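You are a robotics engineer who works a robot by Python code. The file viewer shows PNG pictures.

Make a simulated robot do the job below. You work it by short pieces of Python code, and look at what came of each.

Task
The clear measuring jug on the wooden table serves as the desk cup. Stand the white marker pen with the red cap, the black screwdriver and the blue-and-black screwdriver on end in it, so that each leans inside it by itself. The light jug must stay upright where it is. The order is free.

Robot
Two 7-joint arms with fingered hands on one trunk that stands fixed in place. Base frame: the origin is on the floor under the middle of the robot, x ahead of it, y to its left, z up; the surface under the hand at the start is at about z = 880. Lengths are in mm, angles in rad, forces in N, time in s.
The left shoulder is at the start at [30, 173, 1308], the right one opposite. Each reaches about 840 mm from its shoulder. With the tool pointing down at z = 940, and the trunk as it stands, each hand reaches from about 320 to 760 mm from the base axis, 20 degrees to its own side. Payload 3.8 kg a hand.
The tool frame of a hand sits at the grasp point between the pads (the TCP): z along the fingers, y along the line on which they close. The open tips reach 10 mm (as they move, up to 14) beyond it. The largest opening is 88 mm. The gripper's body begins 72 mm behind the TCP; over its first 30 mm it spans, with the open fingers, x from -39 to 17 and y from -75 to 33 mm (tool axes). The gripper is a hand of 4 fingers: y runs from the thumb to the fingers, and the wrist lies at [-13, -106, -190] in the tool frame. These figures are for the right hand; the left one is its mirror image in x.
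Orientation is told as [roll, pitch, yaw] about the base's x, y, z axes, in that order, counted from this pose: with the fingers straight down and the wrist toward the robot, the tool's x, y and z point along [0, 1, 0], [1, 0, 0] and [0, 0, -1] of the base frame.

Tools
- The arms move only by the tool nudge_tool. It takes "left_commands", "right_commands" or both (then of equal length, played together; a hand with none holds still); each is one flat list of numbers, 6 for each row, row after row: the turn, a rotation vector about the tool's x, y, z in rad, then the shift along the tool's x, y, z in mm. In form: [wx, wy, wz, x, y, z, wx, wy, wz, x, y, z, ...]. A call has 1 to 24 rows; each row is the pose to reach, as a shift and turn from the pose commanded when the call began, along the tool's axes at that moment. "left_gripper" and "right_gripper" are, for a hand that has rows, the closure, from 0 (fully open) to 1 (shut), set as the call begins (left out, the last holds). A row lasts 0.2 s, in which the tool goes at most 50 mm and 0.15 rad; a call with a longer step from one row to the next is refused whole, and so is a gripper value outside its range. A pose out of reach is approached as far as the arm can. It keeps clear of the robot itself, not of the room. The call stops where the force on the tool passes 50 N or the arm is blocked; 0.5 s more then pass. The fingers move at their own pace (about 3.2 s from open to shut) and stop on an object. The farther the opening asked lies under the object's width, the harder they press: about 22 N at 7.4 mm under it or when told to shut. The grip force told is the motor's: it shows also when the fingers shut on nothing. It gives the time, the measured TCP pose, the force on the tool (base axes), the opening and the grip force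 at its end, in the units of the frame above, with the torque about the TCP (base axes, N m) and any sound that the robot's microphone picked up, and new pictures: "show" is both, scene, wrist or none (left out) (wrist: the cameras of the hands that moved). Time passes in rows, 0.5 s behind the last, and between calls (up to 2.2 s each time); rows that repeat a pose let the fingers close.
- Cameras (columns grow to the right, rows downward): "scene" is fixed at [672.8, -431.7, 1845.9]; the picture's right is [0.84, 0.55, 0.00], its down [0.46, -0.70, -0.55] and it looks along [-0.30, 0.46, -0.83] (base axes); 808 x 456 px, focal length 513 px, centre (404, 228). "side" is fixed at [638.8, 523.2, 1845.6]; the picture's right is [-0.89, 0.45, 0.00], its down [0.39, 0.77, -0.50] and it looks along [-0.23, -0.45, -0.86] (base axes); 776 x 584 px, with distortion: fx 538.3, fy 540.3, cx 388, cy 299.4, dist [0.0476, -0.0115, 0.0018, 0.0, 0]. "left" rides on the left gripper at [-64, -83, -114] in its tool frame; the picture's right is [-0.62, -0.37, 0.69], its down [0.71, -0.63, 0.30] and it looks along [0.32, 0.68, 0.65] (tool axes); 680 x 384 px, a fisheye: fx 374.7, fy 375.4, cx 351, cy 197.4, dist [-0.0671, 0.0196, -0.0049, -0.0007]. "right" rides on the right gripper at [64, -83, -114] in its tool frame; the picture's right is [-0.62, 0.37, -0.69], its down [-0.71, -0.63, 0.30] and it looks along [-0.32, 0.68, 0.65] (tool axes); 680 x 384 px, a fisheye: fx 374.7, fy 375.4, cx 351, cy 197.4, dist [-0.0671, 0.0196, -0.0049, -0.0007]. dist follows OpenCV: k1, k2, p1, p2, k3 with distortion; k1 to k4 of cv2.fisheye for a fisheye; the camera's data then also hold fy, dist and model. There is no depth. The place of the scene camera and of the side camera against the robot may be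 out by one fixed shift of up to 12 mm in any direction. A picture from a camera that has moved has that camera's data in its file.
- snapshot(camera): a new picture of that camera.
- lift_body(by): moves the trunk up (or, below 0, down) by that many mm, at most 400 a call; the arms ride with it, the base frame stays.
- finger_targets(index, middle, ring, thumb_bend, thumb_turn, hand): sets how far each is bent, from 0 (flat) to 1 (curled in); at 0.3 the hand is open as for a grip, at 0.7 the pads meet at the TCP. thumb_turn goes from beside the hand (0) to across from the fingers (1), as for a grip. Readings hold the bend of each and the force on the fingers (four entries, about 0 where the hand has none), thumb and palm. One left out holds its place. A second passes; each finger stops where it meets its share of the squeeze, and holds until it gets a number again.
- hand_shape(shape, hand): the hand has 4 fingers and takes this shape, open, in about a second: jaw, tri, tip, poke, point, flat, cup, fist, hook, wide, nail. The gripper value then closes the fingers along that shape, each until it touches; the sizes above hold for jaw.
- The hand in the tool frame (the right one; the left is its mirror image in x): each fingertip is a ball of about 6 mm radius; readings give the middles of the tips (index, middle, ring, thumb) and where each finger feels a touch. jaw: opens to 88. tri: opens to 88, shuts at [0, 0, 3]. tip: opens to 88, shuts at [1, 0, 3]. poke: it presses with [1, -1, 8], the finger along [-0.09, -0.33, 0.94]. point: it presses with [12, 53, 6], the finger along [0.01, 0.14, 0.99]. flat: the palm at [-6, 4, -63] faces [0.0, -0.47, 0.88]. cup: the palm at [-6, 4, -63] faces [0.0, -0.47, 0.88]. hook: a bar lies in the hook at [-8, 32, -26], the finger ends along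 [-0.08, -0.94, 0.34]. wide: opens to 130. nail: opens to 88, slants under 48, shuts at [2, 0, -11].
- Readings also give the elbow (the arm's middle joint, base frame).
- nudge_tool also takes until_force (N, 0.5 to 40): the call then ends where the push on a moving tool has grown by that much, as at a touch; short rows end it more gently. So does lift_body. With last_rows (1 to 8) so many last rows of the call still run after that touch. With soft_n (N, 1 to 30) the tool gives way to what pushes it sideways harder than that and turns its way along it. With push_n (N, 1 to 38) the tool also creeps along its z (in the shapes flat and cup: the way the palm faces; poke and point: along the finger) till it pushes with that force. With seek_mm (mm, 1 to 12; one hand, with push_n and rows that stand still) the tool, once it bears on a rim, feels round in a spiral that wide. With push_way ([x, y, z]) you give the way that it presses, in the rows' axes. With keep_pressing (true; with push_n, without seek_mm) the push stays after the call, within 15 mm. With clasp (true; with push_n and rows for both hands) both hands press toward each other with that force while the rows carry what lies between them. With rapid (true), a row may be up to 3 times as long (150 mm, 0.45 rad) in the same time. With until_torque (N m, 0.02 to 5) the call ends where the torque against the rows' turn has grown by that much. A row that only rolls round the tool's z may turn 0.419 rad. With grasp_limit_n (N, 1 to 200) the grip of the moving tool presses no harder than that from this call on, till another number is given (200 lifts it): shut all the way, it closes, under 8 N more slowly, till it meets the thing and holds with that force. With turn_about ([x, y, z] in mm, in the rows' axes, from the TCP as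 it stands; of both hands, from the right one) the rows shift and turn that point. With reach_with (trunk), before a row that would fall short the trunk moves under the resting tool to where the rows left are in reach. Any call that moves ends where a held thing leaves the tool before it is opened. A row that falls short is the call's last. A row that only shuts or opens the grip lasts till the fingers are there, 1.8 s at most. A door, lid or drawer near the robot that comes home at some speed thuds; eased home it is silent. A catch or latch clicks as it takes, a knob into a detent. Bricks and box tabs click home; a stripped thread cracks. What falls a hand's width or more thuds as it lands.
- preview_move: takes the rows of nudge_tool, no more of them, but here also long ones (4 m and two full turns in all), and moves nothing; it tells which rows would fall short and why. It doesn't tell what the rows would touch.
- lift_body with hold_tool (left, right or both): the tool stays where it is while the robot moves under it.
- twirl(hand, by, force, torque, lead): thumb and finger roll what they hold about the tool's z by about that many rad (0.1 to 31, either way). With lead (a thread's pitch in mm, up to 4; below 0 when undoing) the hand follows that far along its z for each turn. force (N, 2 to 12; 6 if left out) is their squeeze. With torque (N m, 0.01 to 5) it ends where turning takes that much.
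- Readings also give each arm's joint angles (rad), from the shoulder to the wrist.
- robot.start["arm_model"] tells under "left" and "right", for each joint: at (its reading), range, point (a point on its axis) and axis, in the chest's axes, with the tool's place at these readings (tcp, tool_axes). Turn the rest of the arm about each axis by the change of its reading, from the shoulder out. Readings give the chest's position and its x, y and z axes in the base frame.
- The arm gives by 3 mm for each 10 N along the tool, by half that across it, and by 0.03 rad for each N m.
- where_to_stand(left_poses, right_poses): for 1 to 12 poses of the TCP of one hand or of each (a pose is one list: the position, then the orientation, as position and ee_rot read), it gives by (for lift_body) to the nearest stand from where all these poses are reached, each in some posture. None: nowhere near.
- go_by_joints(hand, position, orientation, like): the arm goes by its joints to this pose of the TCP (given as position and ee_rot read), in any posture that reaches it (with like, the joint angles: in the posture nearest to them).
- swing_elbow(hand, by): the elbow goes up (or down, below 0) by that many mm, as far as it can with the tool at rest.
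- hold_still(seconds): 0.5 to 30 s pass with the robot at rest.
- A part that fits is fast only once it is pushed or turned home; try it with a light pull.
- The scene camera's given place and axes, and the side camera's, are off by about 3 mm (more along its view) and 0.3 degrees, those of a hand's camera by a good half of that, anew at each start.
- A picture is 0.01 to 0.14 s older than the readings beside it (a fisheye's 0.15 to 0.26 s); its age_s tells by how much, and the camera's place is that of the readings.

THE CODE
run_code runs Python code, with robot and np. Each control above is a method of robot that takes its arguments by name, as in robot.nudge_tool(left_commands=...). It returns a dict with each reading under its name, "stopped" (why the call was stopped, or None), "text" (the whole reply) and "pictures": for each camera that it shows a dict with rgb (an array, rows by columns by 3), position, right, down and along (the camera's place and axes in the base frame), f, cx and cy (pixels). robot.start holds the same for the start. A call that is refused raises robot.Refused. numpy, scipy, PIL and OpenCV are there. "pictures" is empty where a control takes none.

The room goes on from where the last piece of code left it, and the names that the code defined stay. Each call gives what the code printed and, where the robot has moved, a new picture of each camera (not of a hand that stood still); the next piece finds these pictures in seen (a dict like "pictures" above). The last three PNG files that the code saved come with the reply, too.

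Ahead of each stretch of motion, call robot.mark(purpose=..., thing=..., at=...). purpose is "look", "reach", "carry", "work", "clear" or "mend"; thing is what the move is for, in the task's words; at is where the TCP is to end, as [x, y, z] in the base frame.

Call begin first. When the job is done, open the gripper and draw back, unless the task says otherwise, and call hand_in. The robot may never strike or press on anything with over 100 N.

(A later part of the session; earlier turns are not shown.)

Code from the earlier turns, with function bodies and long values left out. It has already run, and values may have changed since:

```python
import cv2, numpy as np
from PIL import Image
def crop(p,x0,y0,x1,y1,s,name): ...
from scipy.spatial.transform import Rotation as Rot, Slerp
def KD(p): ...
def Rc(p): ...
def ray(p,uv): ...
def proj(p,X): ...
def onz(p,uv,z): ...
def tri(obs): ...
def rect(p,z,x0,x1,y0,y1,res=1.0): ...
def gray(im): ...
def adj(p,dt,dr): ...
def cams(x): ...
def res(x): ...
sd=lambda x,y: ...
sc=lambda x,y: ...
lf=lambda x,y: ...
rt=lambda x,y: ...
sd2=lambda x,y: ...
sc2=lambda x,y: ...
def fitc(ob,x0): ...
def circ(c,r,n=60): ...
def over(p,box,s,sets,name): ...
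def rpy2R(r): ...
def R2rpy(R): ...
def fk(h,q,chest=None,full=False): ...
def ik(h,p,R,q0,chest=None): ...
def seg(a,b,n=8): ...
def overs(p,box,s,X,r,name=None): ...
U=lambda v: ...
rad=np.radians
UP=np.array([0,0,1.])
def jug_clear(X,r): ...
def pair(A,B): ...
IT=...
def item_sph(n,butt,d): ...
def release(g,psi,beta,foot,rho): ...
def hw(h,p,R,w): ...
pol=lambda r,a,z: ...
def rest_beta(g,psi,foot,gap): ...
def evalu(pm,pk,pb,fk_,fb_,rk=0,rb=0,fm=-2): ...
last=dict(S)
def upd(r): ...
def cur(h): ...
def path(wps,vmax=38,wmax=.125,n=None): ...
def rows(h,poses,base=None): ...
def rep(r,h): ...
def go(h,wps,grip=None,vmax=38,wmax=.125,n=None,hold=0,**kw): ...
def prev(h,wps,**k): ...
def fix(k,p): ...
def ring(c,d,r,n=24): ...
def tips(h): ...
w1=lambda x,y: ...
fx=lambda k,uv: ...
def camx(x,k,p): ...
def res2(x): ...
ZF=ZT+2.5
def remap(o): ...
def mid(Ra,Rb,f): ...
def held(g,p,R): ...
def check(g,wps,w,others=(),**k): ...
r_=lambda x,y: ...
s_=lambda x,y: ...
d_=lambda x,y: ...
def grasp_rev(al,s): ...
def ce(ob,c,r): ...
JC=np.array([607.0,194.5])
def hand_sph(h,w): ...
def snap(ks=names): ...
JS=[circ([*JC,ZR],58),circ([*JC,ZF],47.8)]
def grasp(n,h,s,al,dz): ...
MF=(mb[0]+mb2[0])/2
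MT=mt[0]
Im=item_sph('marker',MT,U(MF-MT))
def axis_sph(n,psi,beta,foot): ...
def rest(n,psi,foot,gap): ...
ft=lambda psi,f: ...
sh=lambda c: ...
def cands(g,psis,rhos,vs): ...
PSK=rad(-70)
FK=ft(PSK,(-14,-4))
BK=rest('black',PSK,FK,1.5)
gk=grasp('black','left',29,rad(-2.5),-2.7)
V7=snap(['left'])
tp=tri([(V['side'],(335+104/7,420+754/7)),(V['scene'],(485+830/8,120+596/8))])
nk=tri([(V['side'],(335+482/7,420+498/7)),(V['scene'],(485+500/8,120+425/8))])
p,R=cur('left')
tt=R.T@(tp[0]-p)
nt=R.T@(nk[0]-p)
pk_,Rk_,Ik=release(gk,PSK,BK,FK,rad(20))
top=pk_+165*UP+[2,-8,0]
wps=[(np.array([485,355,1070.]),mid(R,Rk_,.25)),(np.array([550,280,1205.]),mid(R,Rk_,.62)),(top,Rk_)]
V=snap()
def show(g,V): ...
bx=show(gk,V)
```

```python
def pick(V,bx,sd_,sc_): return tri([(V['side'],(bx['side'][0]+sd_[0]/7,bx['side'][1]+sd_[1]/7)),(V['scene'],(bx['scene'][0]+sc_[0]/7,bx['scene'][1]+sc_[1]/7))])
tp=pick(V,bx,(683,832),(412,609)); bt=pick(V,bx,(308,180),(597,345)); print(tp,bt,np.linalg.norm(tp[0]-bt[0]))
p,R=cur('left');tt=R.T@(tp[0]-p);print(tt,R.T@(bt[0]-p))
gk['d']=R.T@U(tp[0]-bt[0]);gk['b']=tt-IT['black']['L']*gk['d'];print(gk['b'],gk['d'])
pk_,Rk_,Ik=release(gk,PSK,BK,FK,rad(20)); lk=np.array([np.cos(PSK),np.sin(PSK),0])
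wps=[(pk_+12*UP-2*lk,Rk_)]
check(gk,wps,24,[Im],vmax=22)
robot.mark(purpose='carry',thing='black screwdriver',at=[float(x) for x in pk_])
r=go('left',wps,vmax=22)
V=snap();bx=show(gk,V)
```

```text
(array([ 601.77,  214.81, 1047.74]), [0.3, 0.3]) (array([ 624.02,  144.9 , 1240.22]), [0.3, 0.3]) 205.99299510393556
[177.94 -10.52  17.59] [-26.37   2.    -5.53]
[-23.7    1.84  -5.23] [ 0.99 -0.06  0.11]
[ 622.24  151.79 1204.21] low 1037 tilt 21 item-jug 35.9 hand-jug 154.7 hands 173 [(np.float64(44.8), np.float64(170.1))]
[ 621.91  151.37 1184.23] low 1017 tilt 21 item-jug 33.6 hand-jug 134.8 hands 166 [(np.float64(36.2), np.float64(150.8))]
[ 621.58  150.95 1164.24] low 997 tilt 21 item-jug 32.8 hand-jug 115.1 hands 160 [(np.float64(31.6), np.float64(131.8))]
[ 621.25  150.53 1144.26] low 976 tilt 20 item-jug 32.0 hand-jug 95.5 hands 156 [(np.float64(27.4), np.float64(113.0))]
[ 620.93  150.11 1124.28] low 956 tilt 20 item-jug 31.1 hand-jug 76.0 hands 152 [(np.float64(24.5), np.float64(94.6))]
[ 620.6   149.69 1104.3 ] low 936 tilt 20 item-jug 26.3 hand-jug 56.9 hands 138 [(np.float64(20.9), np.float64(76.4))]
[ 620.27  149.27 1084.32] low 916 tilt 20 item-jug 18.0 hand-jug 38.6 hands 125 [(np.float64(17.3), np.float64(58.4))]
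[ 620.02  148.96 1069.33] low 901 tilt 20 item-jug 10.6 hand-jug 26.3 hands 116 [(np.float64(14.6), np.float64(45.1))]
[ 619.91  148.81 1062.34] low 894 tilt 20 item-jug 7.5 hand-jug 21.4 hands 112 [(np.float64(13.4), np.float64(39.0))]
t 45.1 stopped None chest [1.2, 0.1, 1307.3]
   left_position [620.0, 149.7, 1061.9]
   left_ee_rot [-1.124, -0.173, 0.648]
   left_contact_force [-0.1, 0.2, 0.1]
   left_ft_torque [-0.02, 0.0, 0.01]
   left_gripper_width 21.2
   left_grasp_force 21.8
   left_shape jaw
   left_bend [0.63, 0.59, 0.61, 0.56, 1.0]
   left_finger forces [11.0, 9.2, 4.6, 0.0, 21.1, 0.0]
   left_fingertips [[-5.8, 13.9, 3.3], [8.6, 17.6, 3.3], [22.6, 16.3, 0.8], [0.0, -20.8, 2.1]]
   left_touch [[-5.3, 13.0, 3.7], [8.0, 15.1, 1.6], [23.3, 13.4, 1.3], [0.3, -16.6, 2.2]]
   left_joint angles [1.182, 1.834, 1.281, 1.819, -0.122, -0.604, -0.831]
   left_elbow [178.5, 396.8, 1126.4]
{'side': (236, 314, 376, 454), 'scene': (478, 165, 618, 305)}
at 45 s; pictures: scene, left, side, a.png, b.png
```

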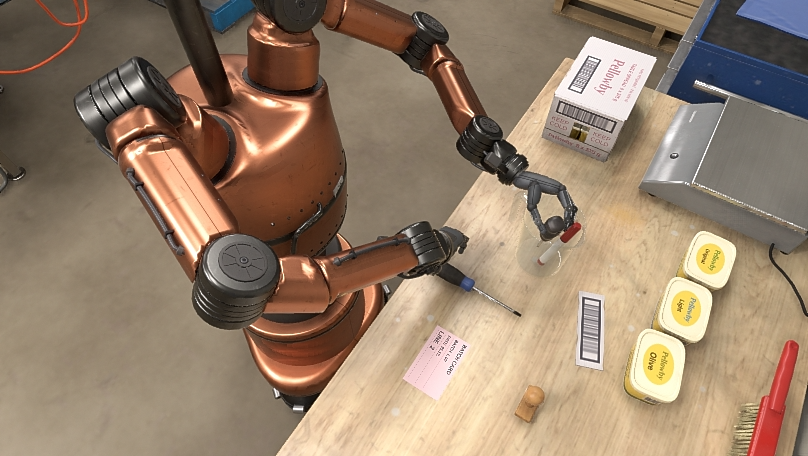

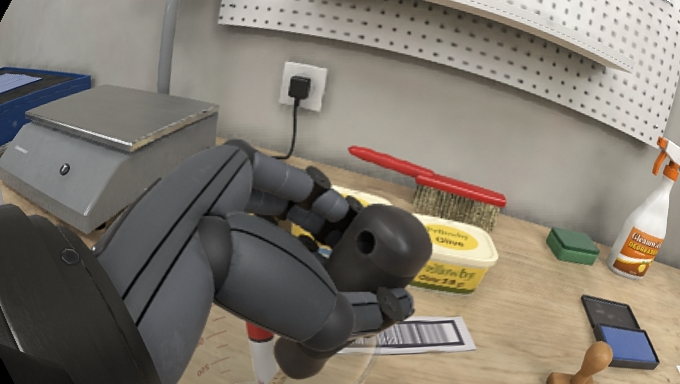

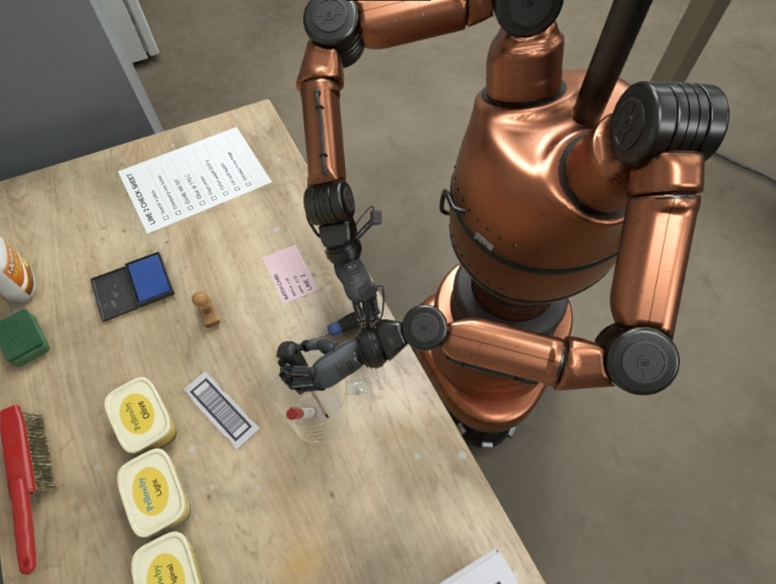

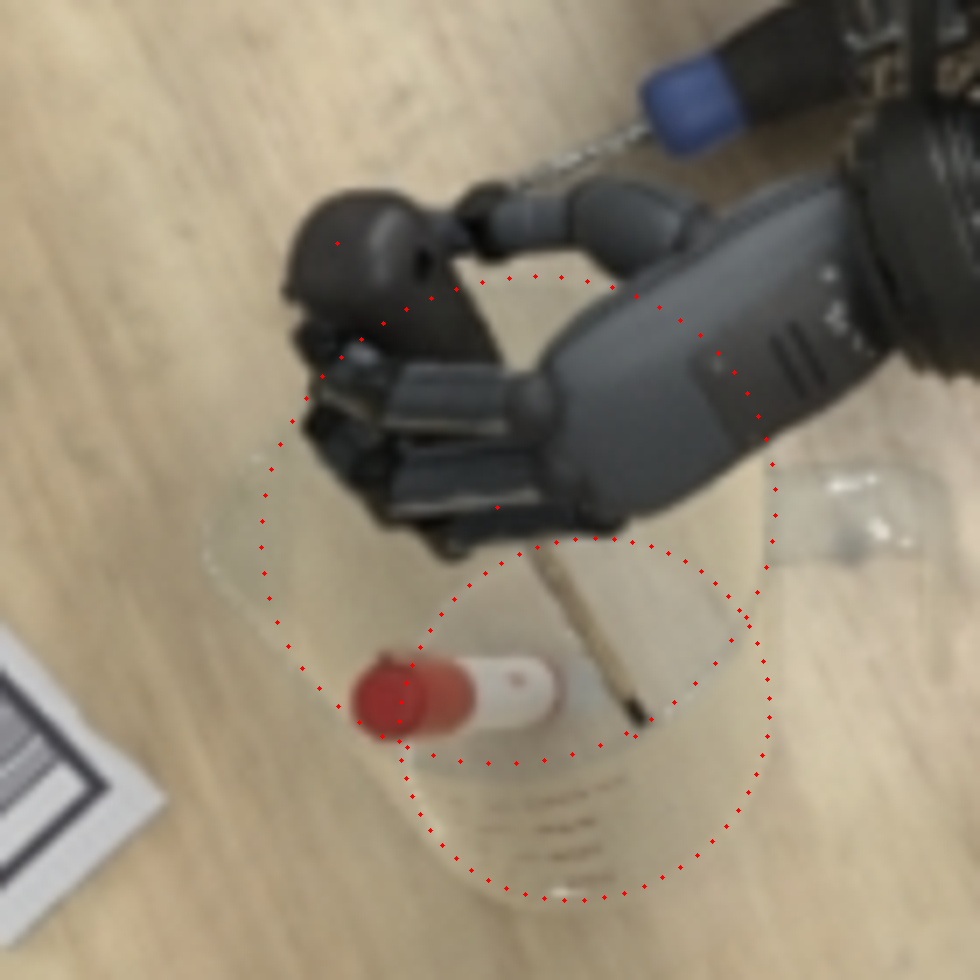

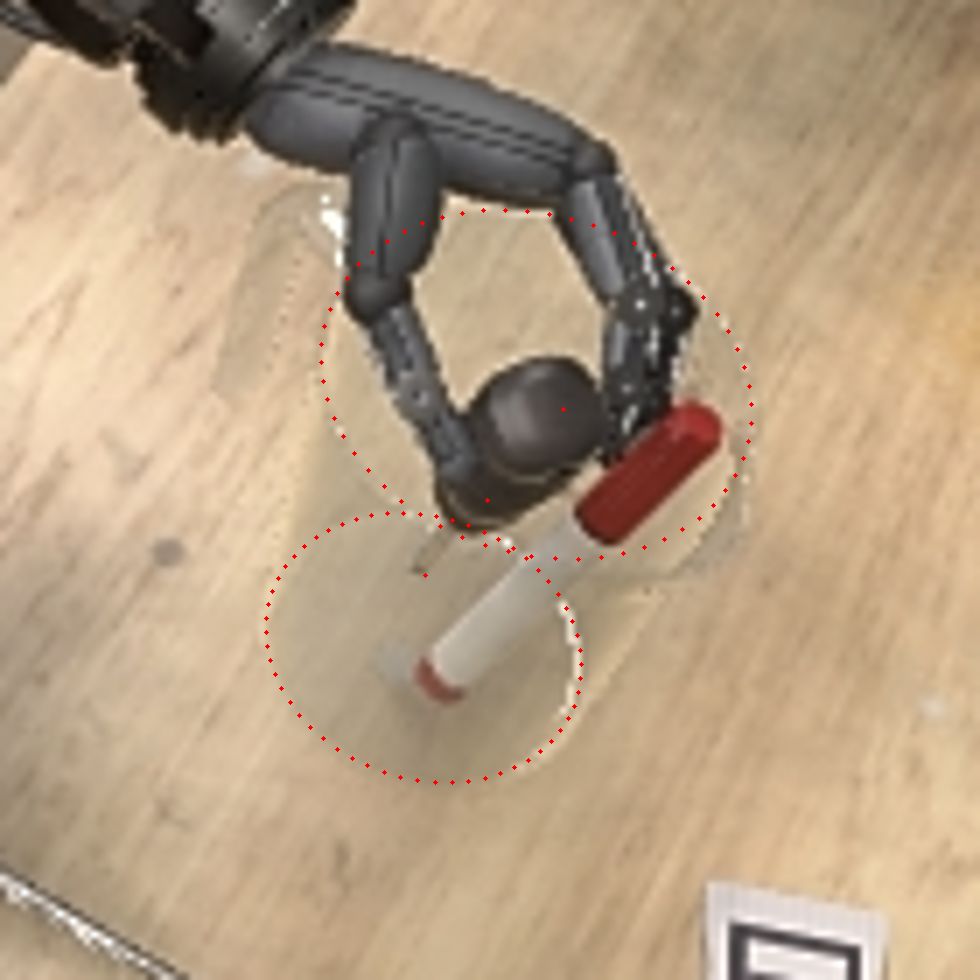

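```python
print(pick(V,bx,(644,728),(416,573)), cur('left')[0]+cur('left')[1]@tt)
r=go('left',[(pk_+0.5*lk,Rk_)],vmax=3,until_force=2.0)
p,R=cur('left');I=held(gk,p,R);W=hw('left',p,R,44);print(p+R@tt,jug_clear(I[:48,:3],I[:48,3]),jug_clear(W[:,:3],W[:,3]))
if (p+R@tt)[2]<ZF+4:
    robot.mark(purpose='clear',thing='black screwdriver',at=[float(x) for x in p])
    r=upd(robot.nudge_tool(left_commands=[0.]*18,left_gripper=1-46/88)); rep(r,'left')
V=snap();bx=show(gk,V)
```

```text
(array([595.27, 208.68, 895.03]), [0.1, 0.1]) [597.97 209.56 894.53]
t 46.7 stopped None chest [1.2, 0.1, 1307.5]
   left_position [621.0, 145.0, 1051.9]
   left_ee_rot [-1.124, -0.173, 0.648]
   left_contact_force [-0.8, 1.0, 0.8]
   left_ft_torque [0.01, 0.02, 0.0]
   left_gripper_width 21.2
   left_grasp_force 22.2
   left_shape jaw
   left_bend [0.63, 0.59, 0.61, 0.56, 1.0]
   left_finger forces [11.2, 9.3, 4.8, 0.1, 20.9, 0.0]
   left_fingertips [[-5.8, 13.9, 3.3], [8.6, 17.6, 3.3], [22.6, 16.3, 0.8], [0.0, -20.8, 2.1]]
   left_touch [[-4.9, 12.5, 2.9], [8.3, 15.0, 1.6], [23.0, 12.9, 1.1], [-0.5, -16.9, 2.1]]
   left_joint angles [1.168, 1.833, 1.244, 1.791, -0.187, -0.595, -0.757]
   left_elbow [180.7, 393.0, 1128.0]
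[598.97 204.86 884.53] 0.2660999548154557 11.863073107826981
t 48.2 stopped None chest [1.2, 0.1, 1307.5]
   left_position [621.2, 145.1, 1051.4]
   left_ee_rot [-1.122, -0.173, 0.649]
   left_contact_force [0.8, 0.3, 0.4]
   left_mean force [-0.01, 0.25, 0.11]
   left_ft_torque [0.02, 0.03, 0.03]
   left_gripper_width 46.0
   left_grasp_force 0.1
   left_shape jaw
   left_bend [0.49, 0.49, 0.49, 0.49, 1.0]
   left_finger forces [0.1, 0.1, 0.1, 0.0, 0.0, 0.1]
   left_fingertips [[-5.7, 29.2, 3.2], [9.0, 29.2, 2.8], [23.2, 30.1, -0.6], [-0.1, -29.9, 2.3]]
   left_joint angles [1.166, 1.833, 1.244, 1.789, -0.187, -0.593, -0.757]
   left_elbow [180.7, 393.0, 1128.0]
{'side': (235, 315, 375, 455), 'scene': (476, 170, 616, 310)}
at 48 s; pictures: scene, left, side, a.png, b.png
```

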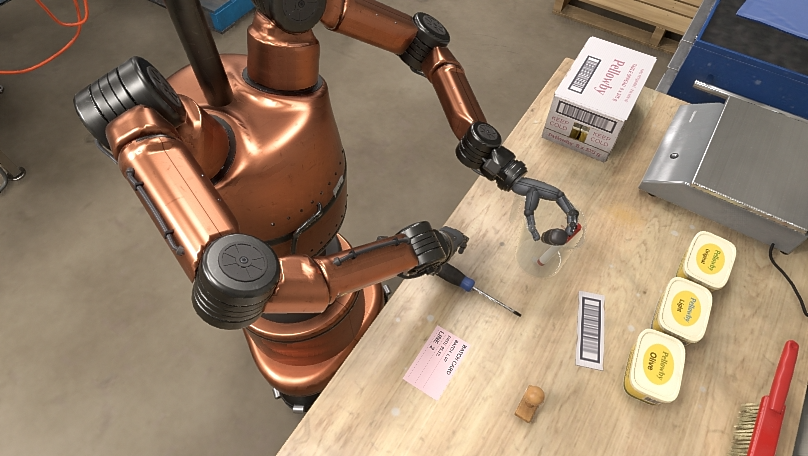

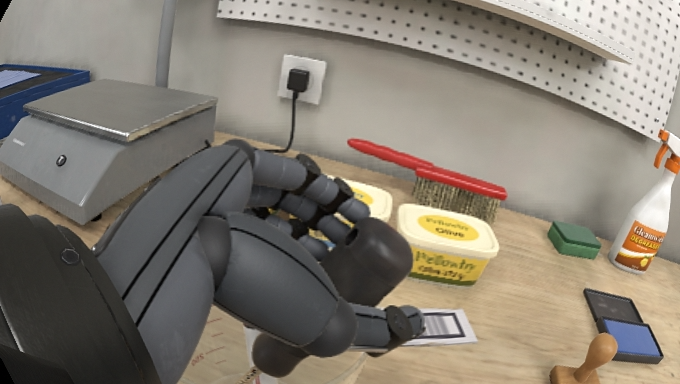

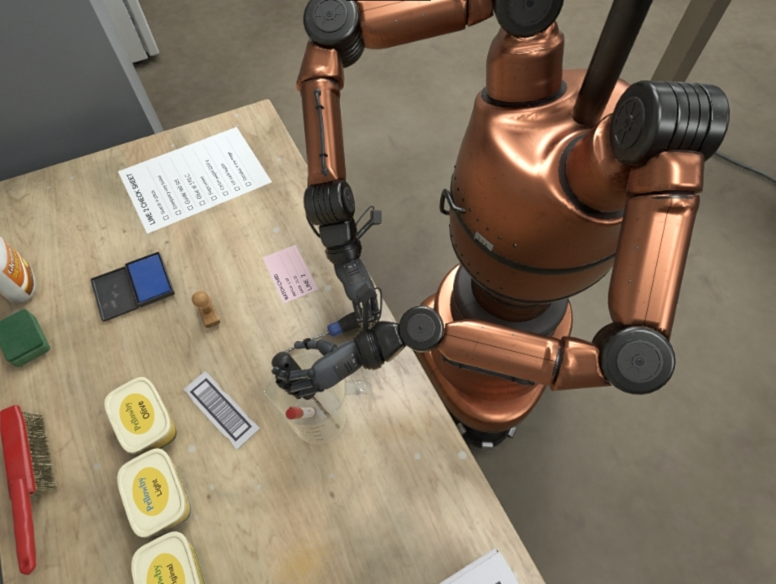

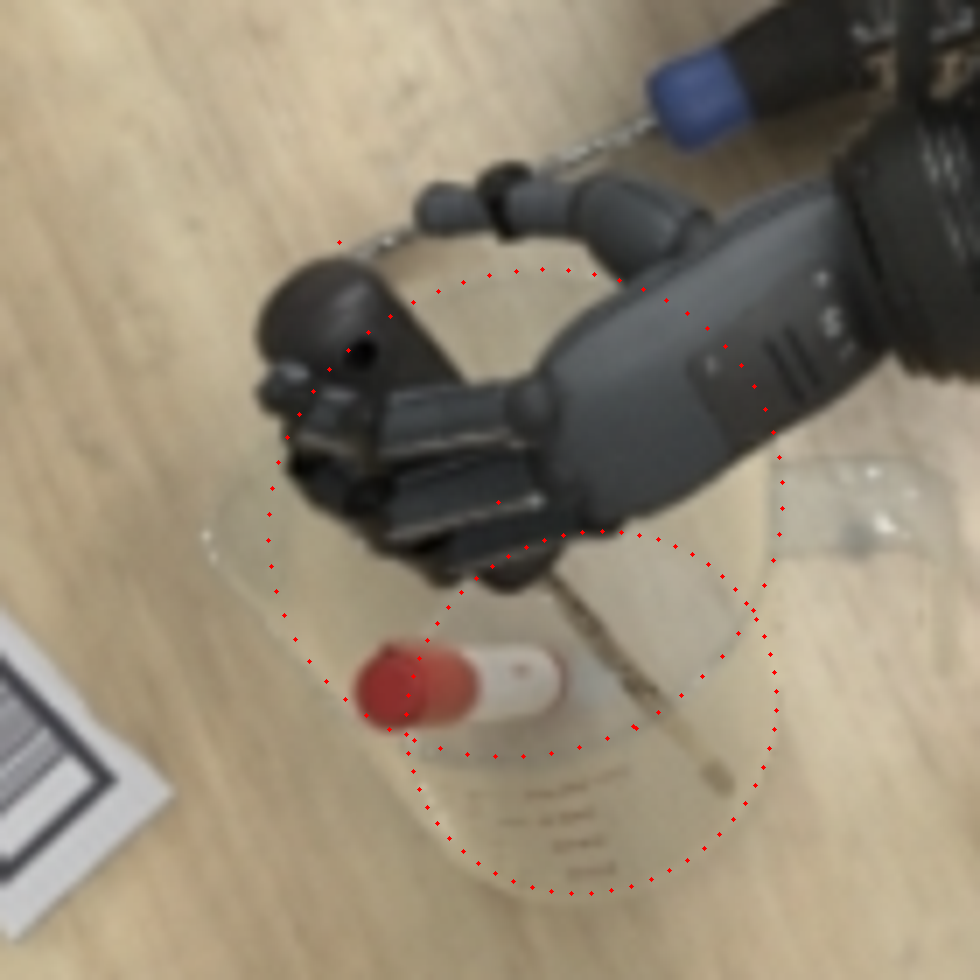

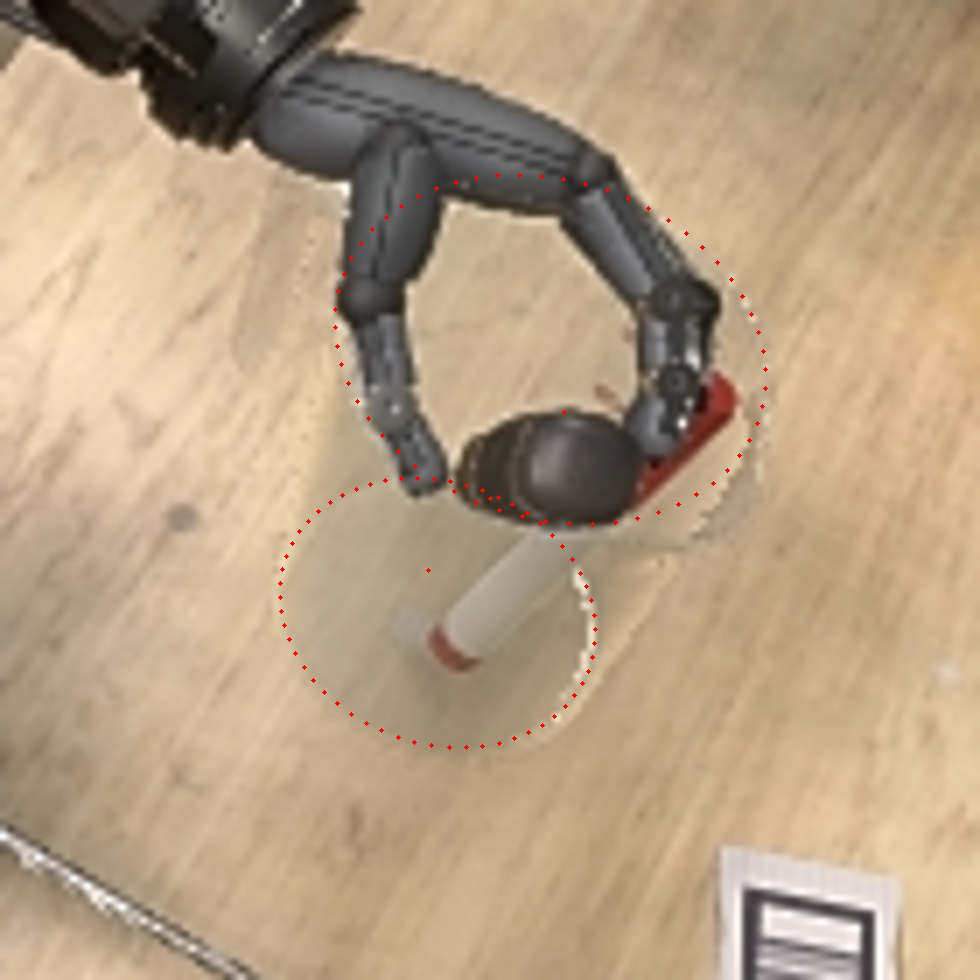

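```python
kb=pick(V,bx,(302,305),(586,470)); kt=onz(V['side'],(235+732/7,315+792/7),ZF+1); print(kb,kt,np.linalg.norm(kb[0]-kt),np.degrees(np.arccos(U(kb[0]-kt)[2])),np.linalg.norm(kt[:2]-JC))
Ik=item_sph('black',kb[0],U(kt-kb[0]))
p,R=cur('left');print(pair(hw('left',p,R,46),Ik))
park=np.array([490,425,1105.]); Rp=Rot.from_rotvec([0,0,-.35]).as_matrix()@R
wpl=[(p+R@[-16,4,-16],R),(p+R@[-30,6,-55],R),(park,Rp)]
for p_,R_ in path([cur('left')]+wpl,vmax=28):
    W=hw('left',p_,R_,46); print(p_,round(jug_clear(W[:,:3],W[:,3]),1),round(pair(W,Ik),1),round(pair(W,Im),1))
prev('left',wpl,vmax=28)
gb=grasp('blue','right',34,rad(-2.5),-3)
out=[]
for f in(-20,-28,-36,-41):
  for v in(-12,-6,0,6,12,18,24):
    if np.hypot(f,v)>42: continue
    b=rest('blue',0,ft(0,(f,v)),1.5)
    for ps in range(50,231,10):
        F=ft(rad(ps),(f,v)); I=axis_sph('blue',rad(ps),b,F); cm,ck=pair(I,Im),pair(I,Ik)
        if min(cm,ck)<2: continue
        for rho in(-20,-35,-50,-65,-80):
            p_,R_,I=release(gb,rad(ps),b,F,rad(rho)); W=np.r_[hw('right',p_,R_,46),hw('right',p_,R_,26)]
            out.append((ps,f,v,rho,cm,ck,jug_clear(W[:,:3],W[:,3]),pair(W,Im),pair(W,Ik)))
out=np.array(out)
for v in(-12,-6,0,6,12,18):
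    o=out[out[:,2]==v]
    if len(o): print(o[np.argsort(-o[:,4:].min(1)-0.02*o[:,6:].min(1))[:4]].round(1))
```

```text
(array([ 634.37,  140.23, 1055.84]), [0.9, 0.9]) [583.55 231.2  883.8 ] 201.13444208200394 31.201732358755407 43.551888463392224
0.044797547441262964
[ 619.22  148.15 1064.45] 22.4 6.1 39.6
[ 610.27  158.07 1087.92] 47.4 25.5 58.3
[ 595.74  174.03 1102.62] 62.3 48.7 71.9
[ 580.62  196.54 1103.32] 59.7 68.6 78.0
[ 566.73  219.83 1103.85] 54.2 90.4 89.6
[ 553.98  243.77 1104.23] 58.4 112.8 105.2
[ 542.3   268.25 1104.5 ] 71.2 135.2 123.6
[ 531.62  293.19 1104.7 ] 89.5 157.6 143.5
[ 521.86  318.5  1104.83] 109.9 180.6 163.9
[ 512.94  344.12 1104.92] 131.3 204.2 185.3
[ 504.81  370.   1104.97] 154.0 227.7 207.6
[ 497.39  396.09 1104.99] 177.6 251.6 230.6
[ 492.27  415.78 1105.  ] 195.2 269.2 247.8
[ 490.  425. 1105.] 203.5 277.5 255.9
14
every row is in reach
left fingertips at the last pose, as now bent (base frame): [[517.0, 429.0, 1111.0], [517.0, 435.0, 1098.0], [518.0, 445.0, 1087.0], [461.0, 415.0, 1097.0]]
[[200.  -36.  -12.  -20.    8.5   3.8   2.9  27.5   7.2]
 [210.  -36.  -12.  -20.   11.4   2.7   2.9  27.6   5.2]
 [190.  -36.  -12.  -20.    5.6   4.8   2.9  28.2   0.2]
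 [170.  -20.  -12.  -80.    4.4   2.1  -2.8  41.    6.6]]
[[ 80.  -28.   -6.  -35.    3.3   3.3   8.3  12.7   9.7]
 [ 80.  -28.   -6.  -50.    3.3   3.3   5.4  16.4  12.1]
 [ 80.  -28.   -6.  -20.    3.3   3.3   6.6   9.    5. ]
 [100.  -36.   -6.  -35.    2.9   2.2   4.2  13.7   9.3]]
[[130.  -28.   12.  -50.    3.9   3.5   8.   38.5  12.8]
 [130.  -28.   12.  -35.    3.9   3.5   9.8  34.6   7.7]
 [130.  -28.   12.  -65.    3.9   3.5   6.9  42.2  15.3]
 [120.  -20.   12.  -35.    4.6   3.2  11.5  34.2  12.1]]
[[130.  -28.   18.  -50.    9.4   9.3   9.8  42.1  12.2]
 [120.  -20.   18.  -35.   10.6   9.2  11.6  38.1  12.4]
 [120.  -28.   18.  -35.   12.    9.2  11.1  36.8  11.9]
 [120.  -20.   18.  -50.   10.6   9.2   9.9  41.5  15.4]]
at 48 s; pictures: scene, side
```

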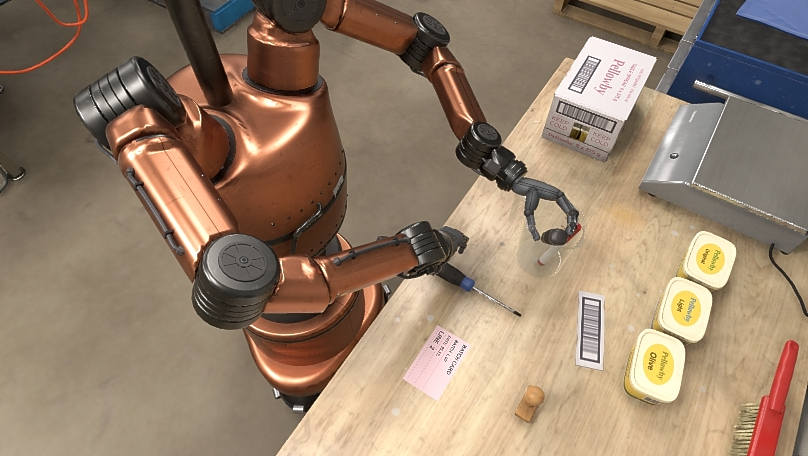

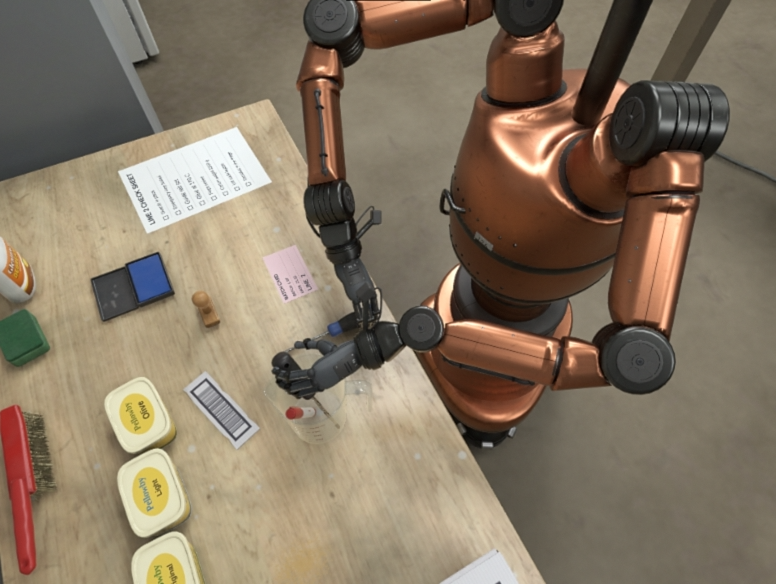

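```python
p,R=cur('left'); park=np.array([505,420,1105.])
wpl=[(p+R@[-16,5,-16],R),(p+R@[-30,6,-55],R),(park,Rot.from_rotvec([0,0,-.15]).as_matrix()@R)]
robot.mark(purpose='clear',thing='black screwdriver',at=[float(x) for x in park])
r=go('left',wpl,grip=0.0,vmax=26)
V=snap();bx={'side':(245,315,385,455),'scene':(480,165,620,305)}
over(V['side'],bx['side'],7,JS+[np.array([kb[0],kt,MT,MF])],'a.png');over(V['scene'],bx['scene'],7,JS+[np.array([kb[0],kt,MT,MF])],'b.png')
```

```text
t 51.8 stopped None chest [1.1, 0.1, 1307.6]
   left_position [504.0, 421.4, 1103.1]
   left_ee_rot [-1.127, -0.169, 0.501]
   left_contact_force [0.0, 0.4, -0.8]
   left_ft_torque [0.04, 0.01, 0.0]
   left_gripper_width 87.1
   left_grasp_force 0.0
   left_shape jaw
   left_bend [0.31, 0.3, 0.3, 0.3, 0.97]
   left_finger forces [0.1, 0.1, 0.0, 0.0, 0.0, 0.0]
   left_fingertips [[-4.8, 48.2, 3.5], [8.1, 50.0, 4.0], [23.9, 50.2, 1.0], [0.0, -50.8, 0.8]]
   left_joint angles [1.662, 1.363, 1.276, 1.635, 0.03, 0.309, -0.698]
   left_elbow [36.3, 492.5, 1252.0]
at 52 s; pictures: scene, left, side, a.png, b.png
```

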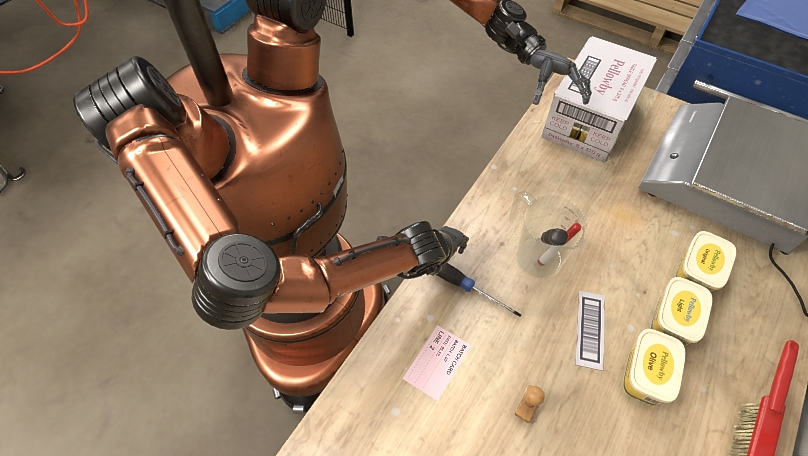

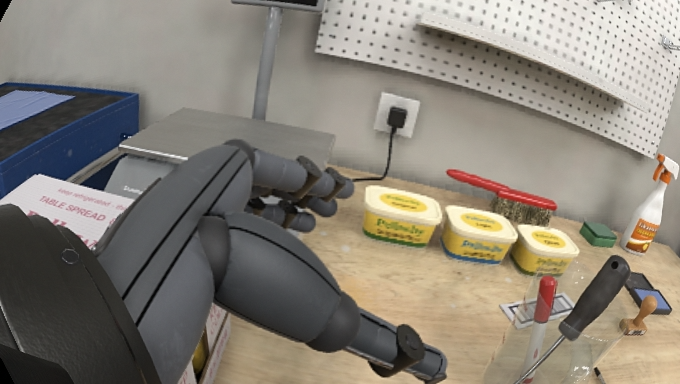

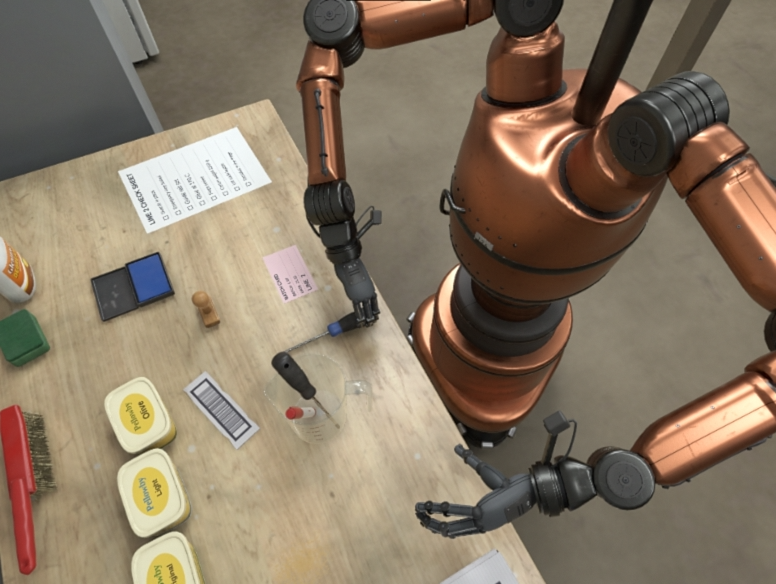

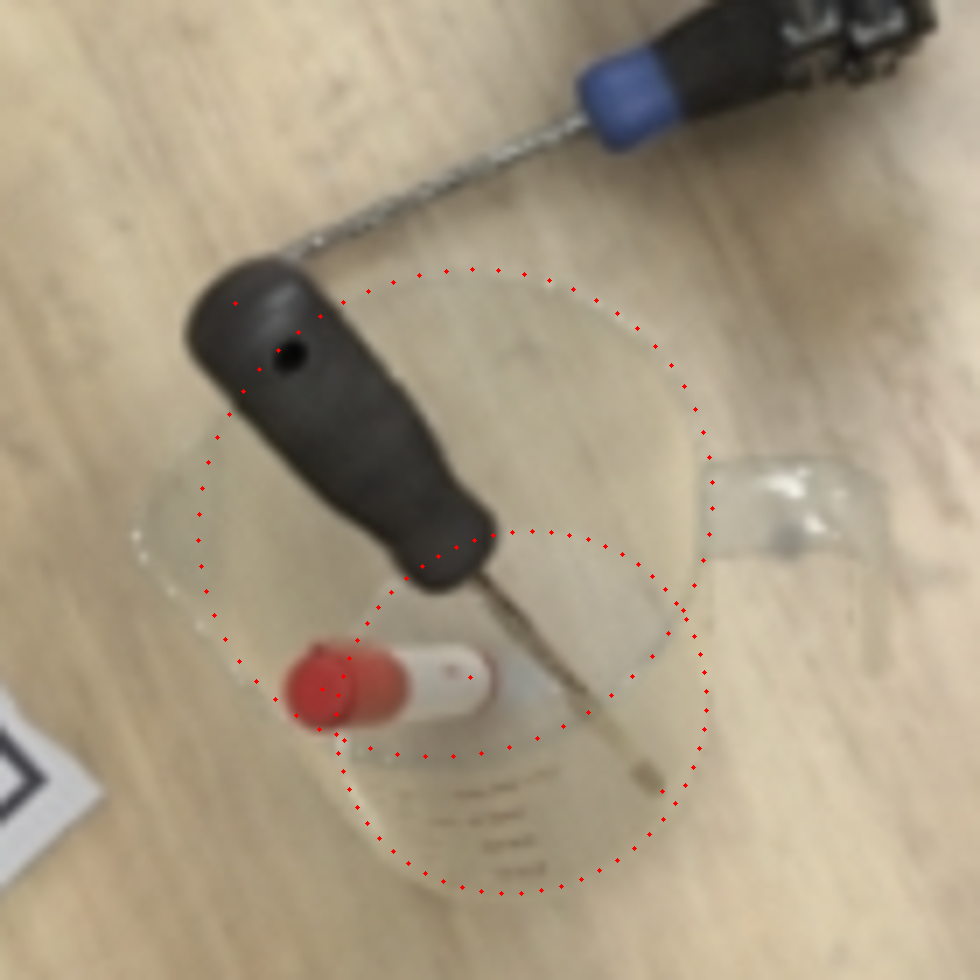

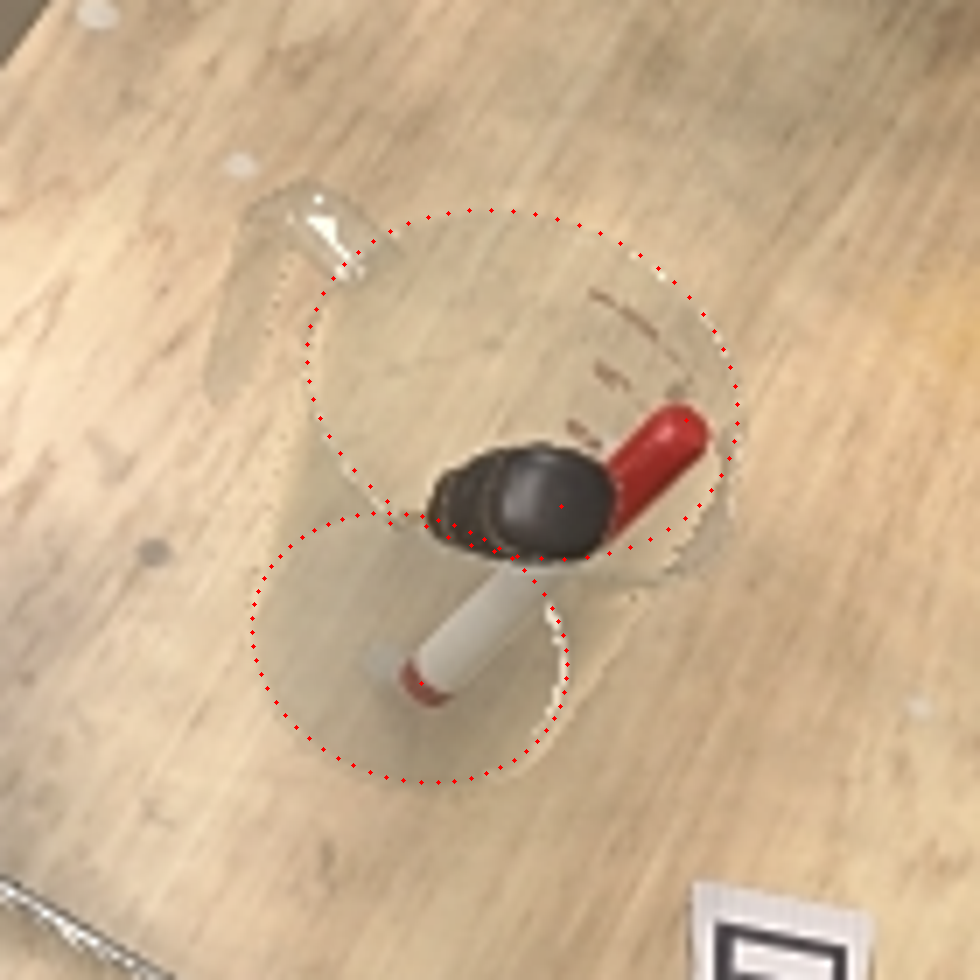

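```python
JC=np.array([607.2,194.0])
gb=grasp('blue','right',33,rad(-2.5),-3)
gt=dict(gb); gt['d']=U([-0.99,-0.05,0.11]); gt['b']=np.array([0,-1,-1.5])-31*gt['d']   # as the black one sat in the hand
qr=np.array(last['right_joint angles'])
for ps in(105,120,135):
  for f,v in((-28,17),(-34,17),(-38,17)):
    F=ft(rad(ps),(f,v));b=rest('blue',rad(ps),F,1.5)
    for rho in(-25,-35,-45,-55):
        p_,R_,I=release(gt,rad(ps),b,F,rad(rho)); W=np.r_[hw('right',p_,R_,46),hw('right',p_,R_,26)]
        print(ps,f,v,rho,np.round([pair(I,Im),pair(I,Ik),jug_clear(W[:,:3],W[:,3]),pair(W,Ik)],1),round(ik('right',p_,R_,qr)[1]),round(ik('right',p_-180*(R_@gt['d']),R_,qr)[1]),round(pair(hw('right',p_-180*(R_@gt['d']),R_,30),hw('left',*cur('left'),88))))
```

```text
105 -28 17 -25 [15.1  7.5 13.  17.6] 0 0 151
105 -28 17 -35 [15.1  7.5 12.4 19.7] 0 0 148
105 -28 17 -45 [15.1  7.5 11.8 20.8] 0 0 145
105 -28 17 -55 [15.1  7.5 11.3 23.8] 0 0 123
105 -34 17 -25 [17.3  8.  10.2 17.1] 0 0 144
105 -34 17 -35 [17.3  8.   9.5 19.1] 0 0 141
105 -34 17 -45 [17.3  8.   8.9 20.1] 0 0 138
105 -34 17 -55 [17.3  8.   8.3 23.1] 0 0 114
105 -38 17 -25 [19.1  8.3  8.2 16.6] 0 0 140
105 -38 17 -35 [19.1  8.3  7.4 18.5] 0 0 137
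105 -38 17 -45 [19.1  8.3  6.8 19.5] 0 0 132
105 -38 17 -55 [19.1  8.3  6.2 22.6] 0 0 108
120 -28 17 -25 [11.3  8.3 13.  12.8] 0 0 155
120 -28 17 -35 [11.3  8.3 12.4 16.7] 0 0 153
120 -28 17 -45 [11.3  8.3 11.8 18.7] 0 0 151
120 -28 17 -55 [11.3  8.3 11.3 19.8] 0 0 149
120 -34 17 -25 [13.6  8.2 10.2 12.6] 0 0 148
120 -34 17 -35 [13.6  8.2  9.5 16.2] 0 0 146
120 -34 17 -45 [13.6  8.2  8.9 18. ] 0 0 144
120 -34 17 -55 [13.6  8.2  8.3 19.2] 0 0 142
120 -38 17 -25 [15.4  8.2  8.2 12.3] 0 0 144
120 -38 17 -35 [15.4  8.2  7.4 15.7] 0 0 141
120 -38 17 -45 [15.4  8.2  6.8 17.5] 0 0 139
120 -38 17 -55 [15.4  8.2  6.2 18.6] 0 0 137
135 -28 17 -25 [ 7.6  8.5 13.   3.4] 0 0 169
135 -28 17 -35 [ 7.6  8.5 12.4 10.5] 0 0 166
135 -28 17 -45 [ 7.6  8.5 11.8 14.2] 0 0 163
135 -28 17 -55 [ 7.6  8.5 11.3 16. ] 0 0 160
135 -34 17 -25 [10.1  7.7 10.2  3.4] 0 0 163
135 -34 17 -35 [10.1  7.7  9.5 10.2] 0 0 159
135 -34 17 -45 [10.1  7.7  8.9 13.6] 0 0 156
135 -34 17 -55 [10.1  7.7  8.3 15.4] 0 0 154
135 -38 17 -25 [12.1  6.4  8.2  3.3] 0 0 158
135 -38 17 -35 [12.1  6.4  7.4  9.9] 0 0 155
135 -38 17 -45 [12.1  6.4  6.8 13.2] 0 0 152
135 -38 17 -55 [12.1  6.4  6.2 14.8] 0 0 149
at 52 s; pictures: none, as the robot has not moved
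```

```python
robot.mark(purpose='reach',thing='blue-and-black screwdriver',at=[float(x) for x in gb['p']])
print(cur('right')[0])
r=go('right',[(gb['p'],gb['R'])],vmax=12)
print(gb['p'],tips('right'))
if not r['stopped']:
    r=upd(robot.nudge_tool(right_commands=[0.]*18,right_gripper=1.0,grasp_limit_n=22)); rep(r,'right'); print(tips('right'))
```

```text
[449.2  50.3 936.7]
t 53.3 stopped None chest [1.1, 0.1, 1307.6]
   right_position [455.2, 50.6, 895.4]
   right_ee_rot [0.038, -0.007, 1.571]
   right_contact_force [-0.2, -1.1, -0.4]
   right_ft_torque [-0.02, -0.01, -0.01]
   right_gripper_width 59.3
   right_grasp_force 0.0
   right_shape jaw
   right_bend [0.44, 0.44, 0.45, 0.43, 0.99]
   right_finger forces [0.1, 0.0, 0.0, 0.0, 0.0, 0.0]
   right_fingertips [[5.1, 34.7, 3.4], [-9.1, 33.9, 2.8], [-23.5, 33.8, -0.9], [0.6, -34.6, 3.8]]
   right_joint angles [0.501, 1.651, 0.833, 1.45, -1.23, 0.618, -0.829]
   right_elbow [324.0, -279.8, 1215.4]
[453.57  49.75 894.88] [[449.97  85.32 892.44]
 [464.18  84.52 892.49]
 [478.71  84.4  895.64]
 [454.46  16.03 891.38]]
t 55.5 stopped None chest [1.1, 0.2, 1307.6]
   right_position [455.5, 50.7, 895.1]
   right_ee_rot [0.038, -0.007, 1.573]
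   right_contact_force [-0.2, 0.2, 0.3]
   right_mean force [-0.1, 0.06, -0.28]
   right_ft_torque [0.0, 0.01, 0.01]
   right_gripper_width 19.5
   right_grasp_force 21.8
   right_shape jaw
   right_bend [0.61, 0.61, 0.62, 0.55, 1.0]
   right_finger forces [12.5, 8.1, 2.6, 0.1, 21.1, 0.0]
   right_fingertips [[4.4, 15.1, 3.0], [-9.6, 14.4, 3.7], [-23.7, 16.3, -0.8], [2.3, -21.5, 2.2]]
   right_touch [[3.8, 11.4, 2.9], [-10.9, 12.2, 2.8], [-23.3, 11.8, -0.5], [0.6, -18.9, -0.6]]
   right_joint angles [0.501, 1.653, 0.833, 1.447, -1.229, 0.62, -0.831]
   right_elbow [322.7, -277.5, 1215.5]
[[450.96  65.81 892.38]
 [464.92  65.15 891.14]
 [479.18  67.05 895.11]
 [453.17  29.21 892.84]]
at 56 s; pictures: scene, right, side
```

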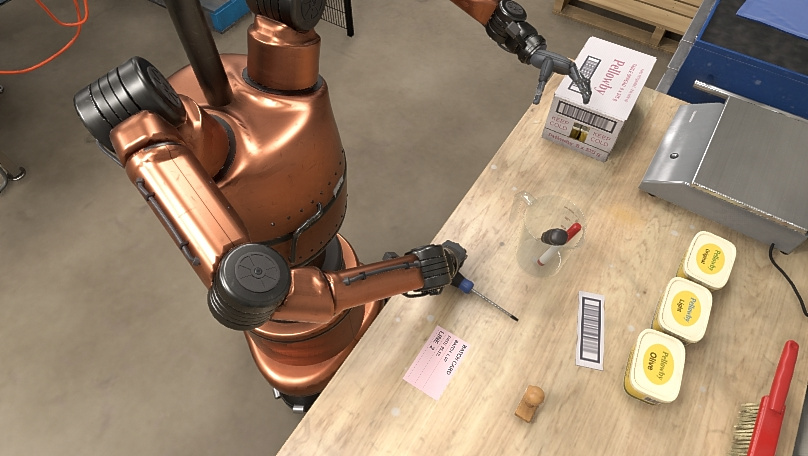

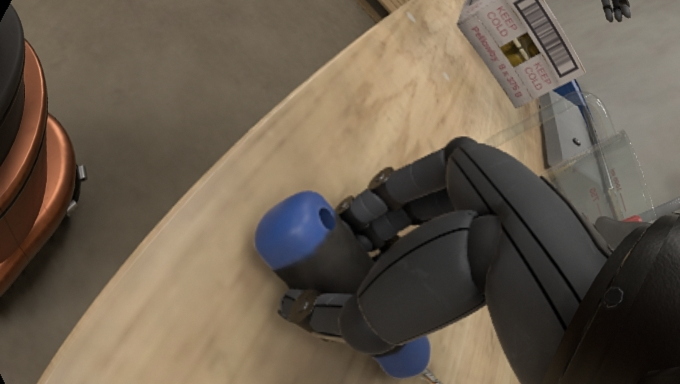

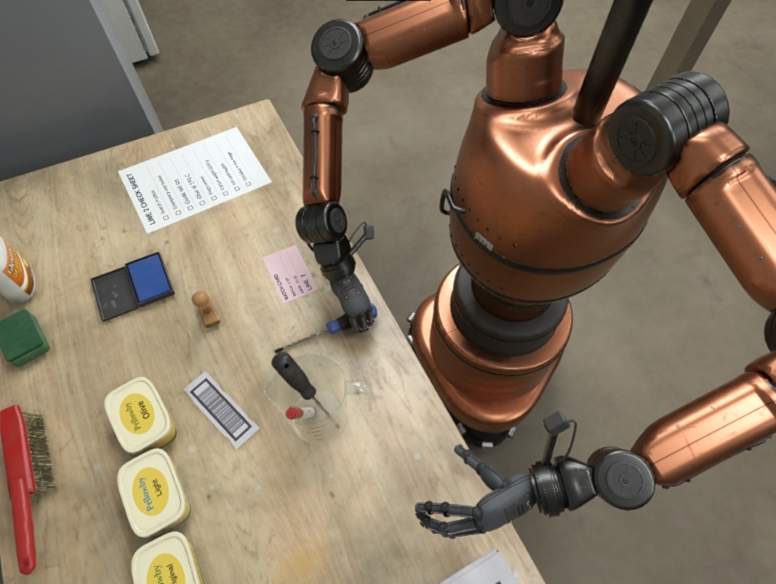

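```python
V8=snap(['right'])
PSB=rad(112);FB=ft(PSB,(-36,16));BB=rest('blue',PSB,FB,1.5);RHB=rad(-40)
pb_,Rb_,_=release(gt,PSB,BB,FB,RHB)
robot.mark(purpose='carry',thing='blue-and-black screwdriver',at=[float(x) for x in pb_])
p,R=cur('right')
r=go('right',[(p+[0,0,14],R),(p+[4,2,42],R)],vmax=14)
V=snap()
Image.fromarray(np.hstack([V8['right']['rgb'][150:,220:460],V['right']['rgb'][150:,220:460]]).astype(np.uint8)).resize((1440,702),Image.BICUBIC).save('c.png')
bx=show(gt,V)
```

```text
t 57.0 stopped None chest [1.2, 0.2, 1307.6]
   right_position [459.1, 51.5, 936.5]
   right_ee_rot [0.04, -0.007, 1.571]
   right_contact_force [-0.5, 0.5, -0.7]
   right_ft_torque [-0.01, 0.09, 0.02]
   right_gripper_width 18.7
   right_grasp_force 22.2
   right_shape jaw
   right_bend [0.62, 0.61, 0.62, 0.55, 1.0]
   right_finger forces [12.2, 8.4, 3.9, 0.1, 22.5, 0.0]
   right_fingertips [[2.8, 14.9, 3.0], [-9.6, 14.4, 3.7], [-23.7, 16.3, -0.8], [0.5, -22.6, 2.5]]
   right_touch [[3.2, 12.1, 3.3], [-10.4, 11.4, 2.7], [-22.5, 11.8, -1.8], [0.0, -19.4, 0.0]]
   right_joint angles [0.482, 1.562, 0.859, 1.517, -1.197, 0.642, -0.775]
   right_elbow [332.0, -284.1, 1247.4]
{'side': (252, 253, 392, 393), 'scene': (407, 212, 547, 352)}
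at 57 s; pictures: scene, right, side, c.png, a.png, b.png
```

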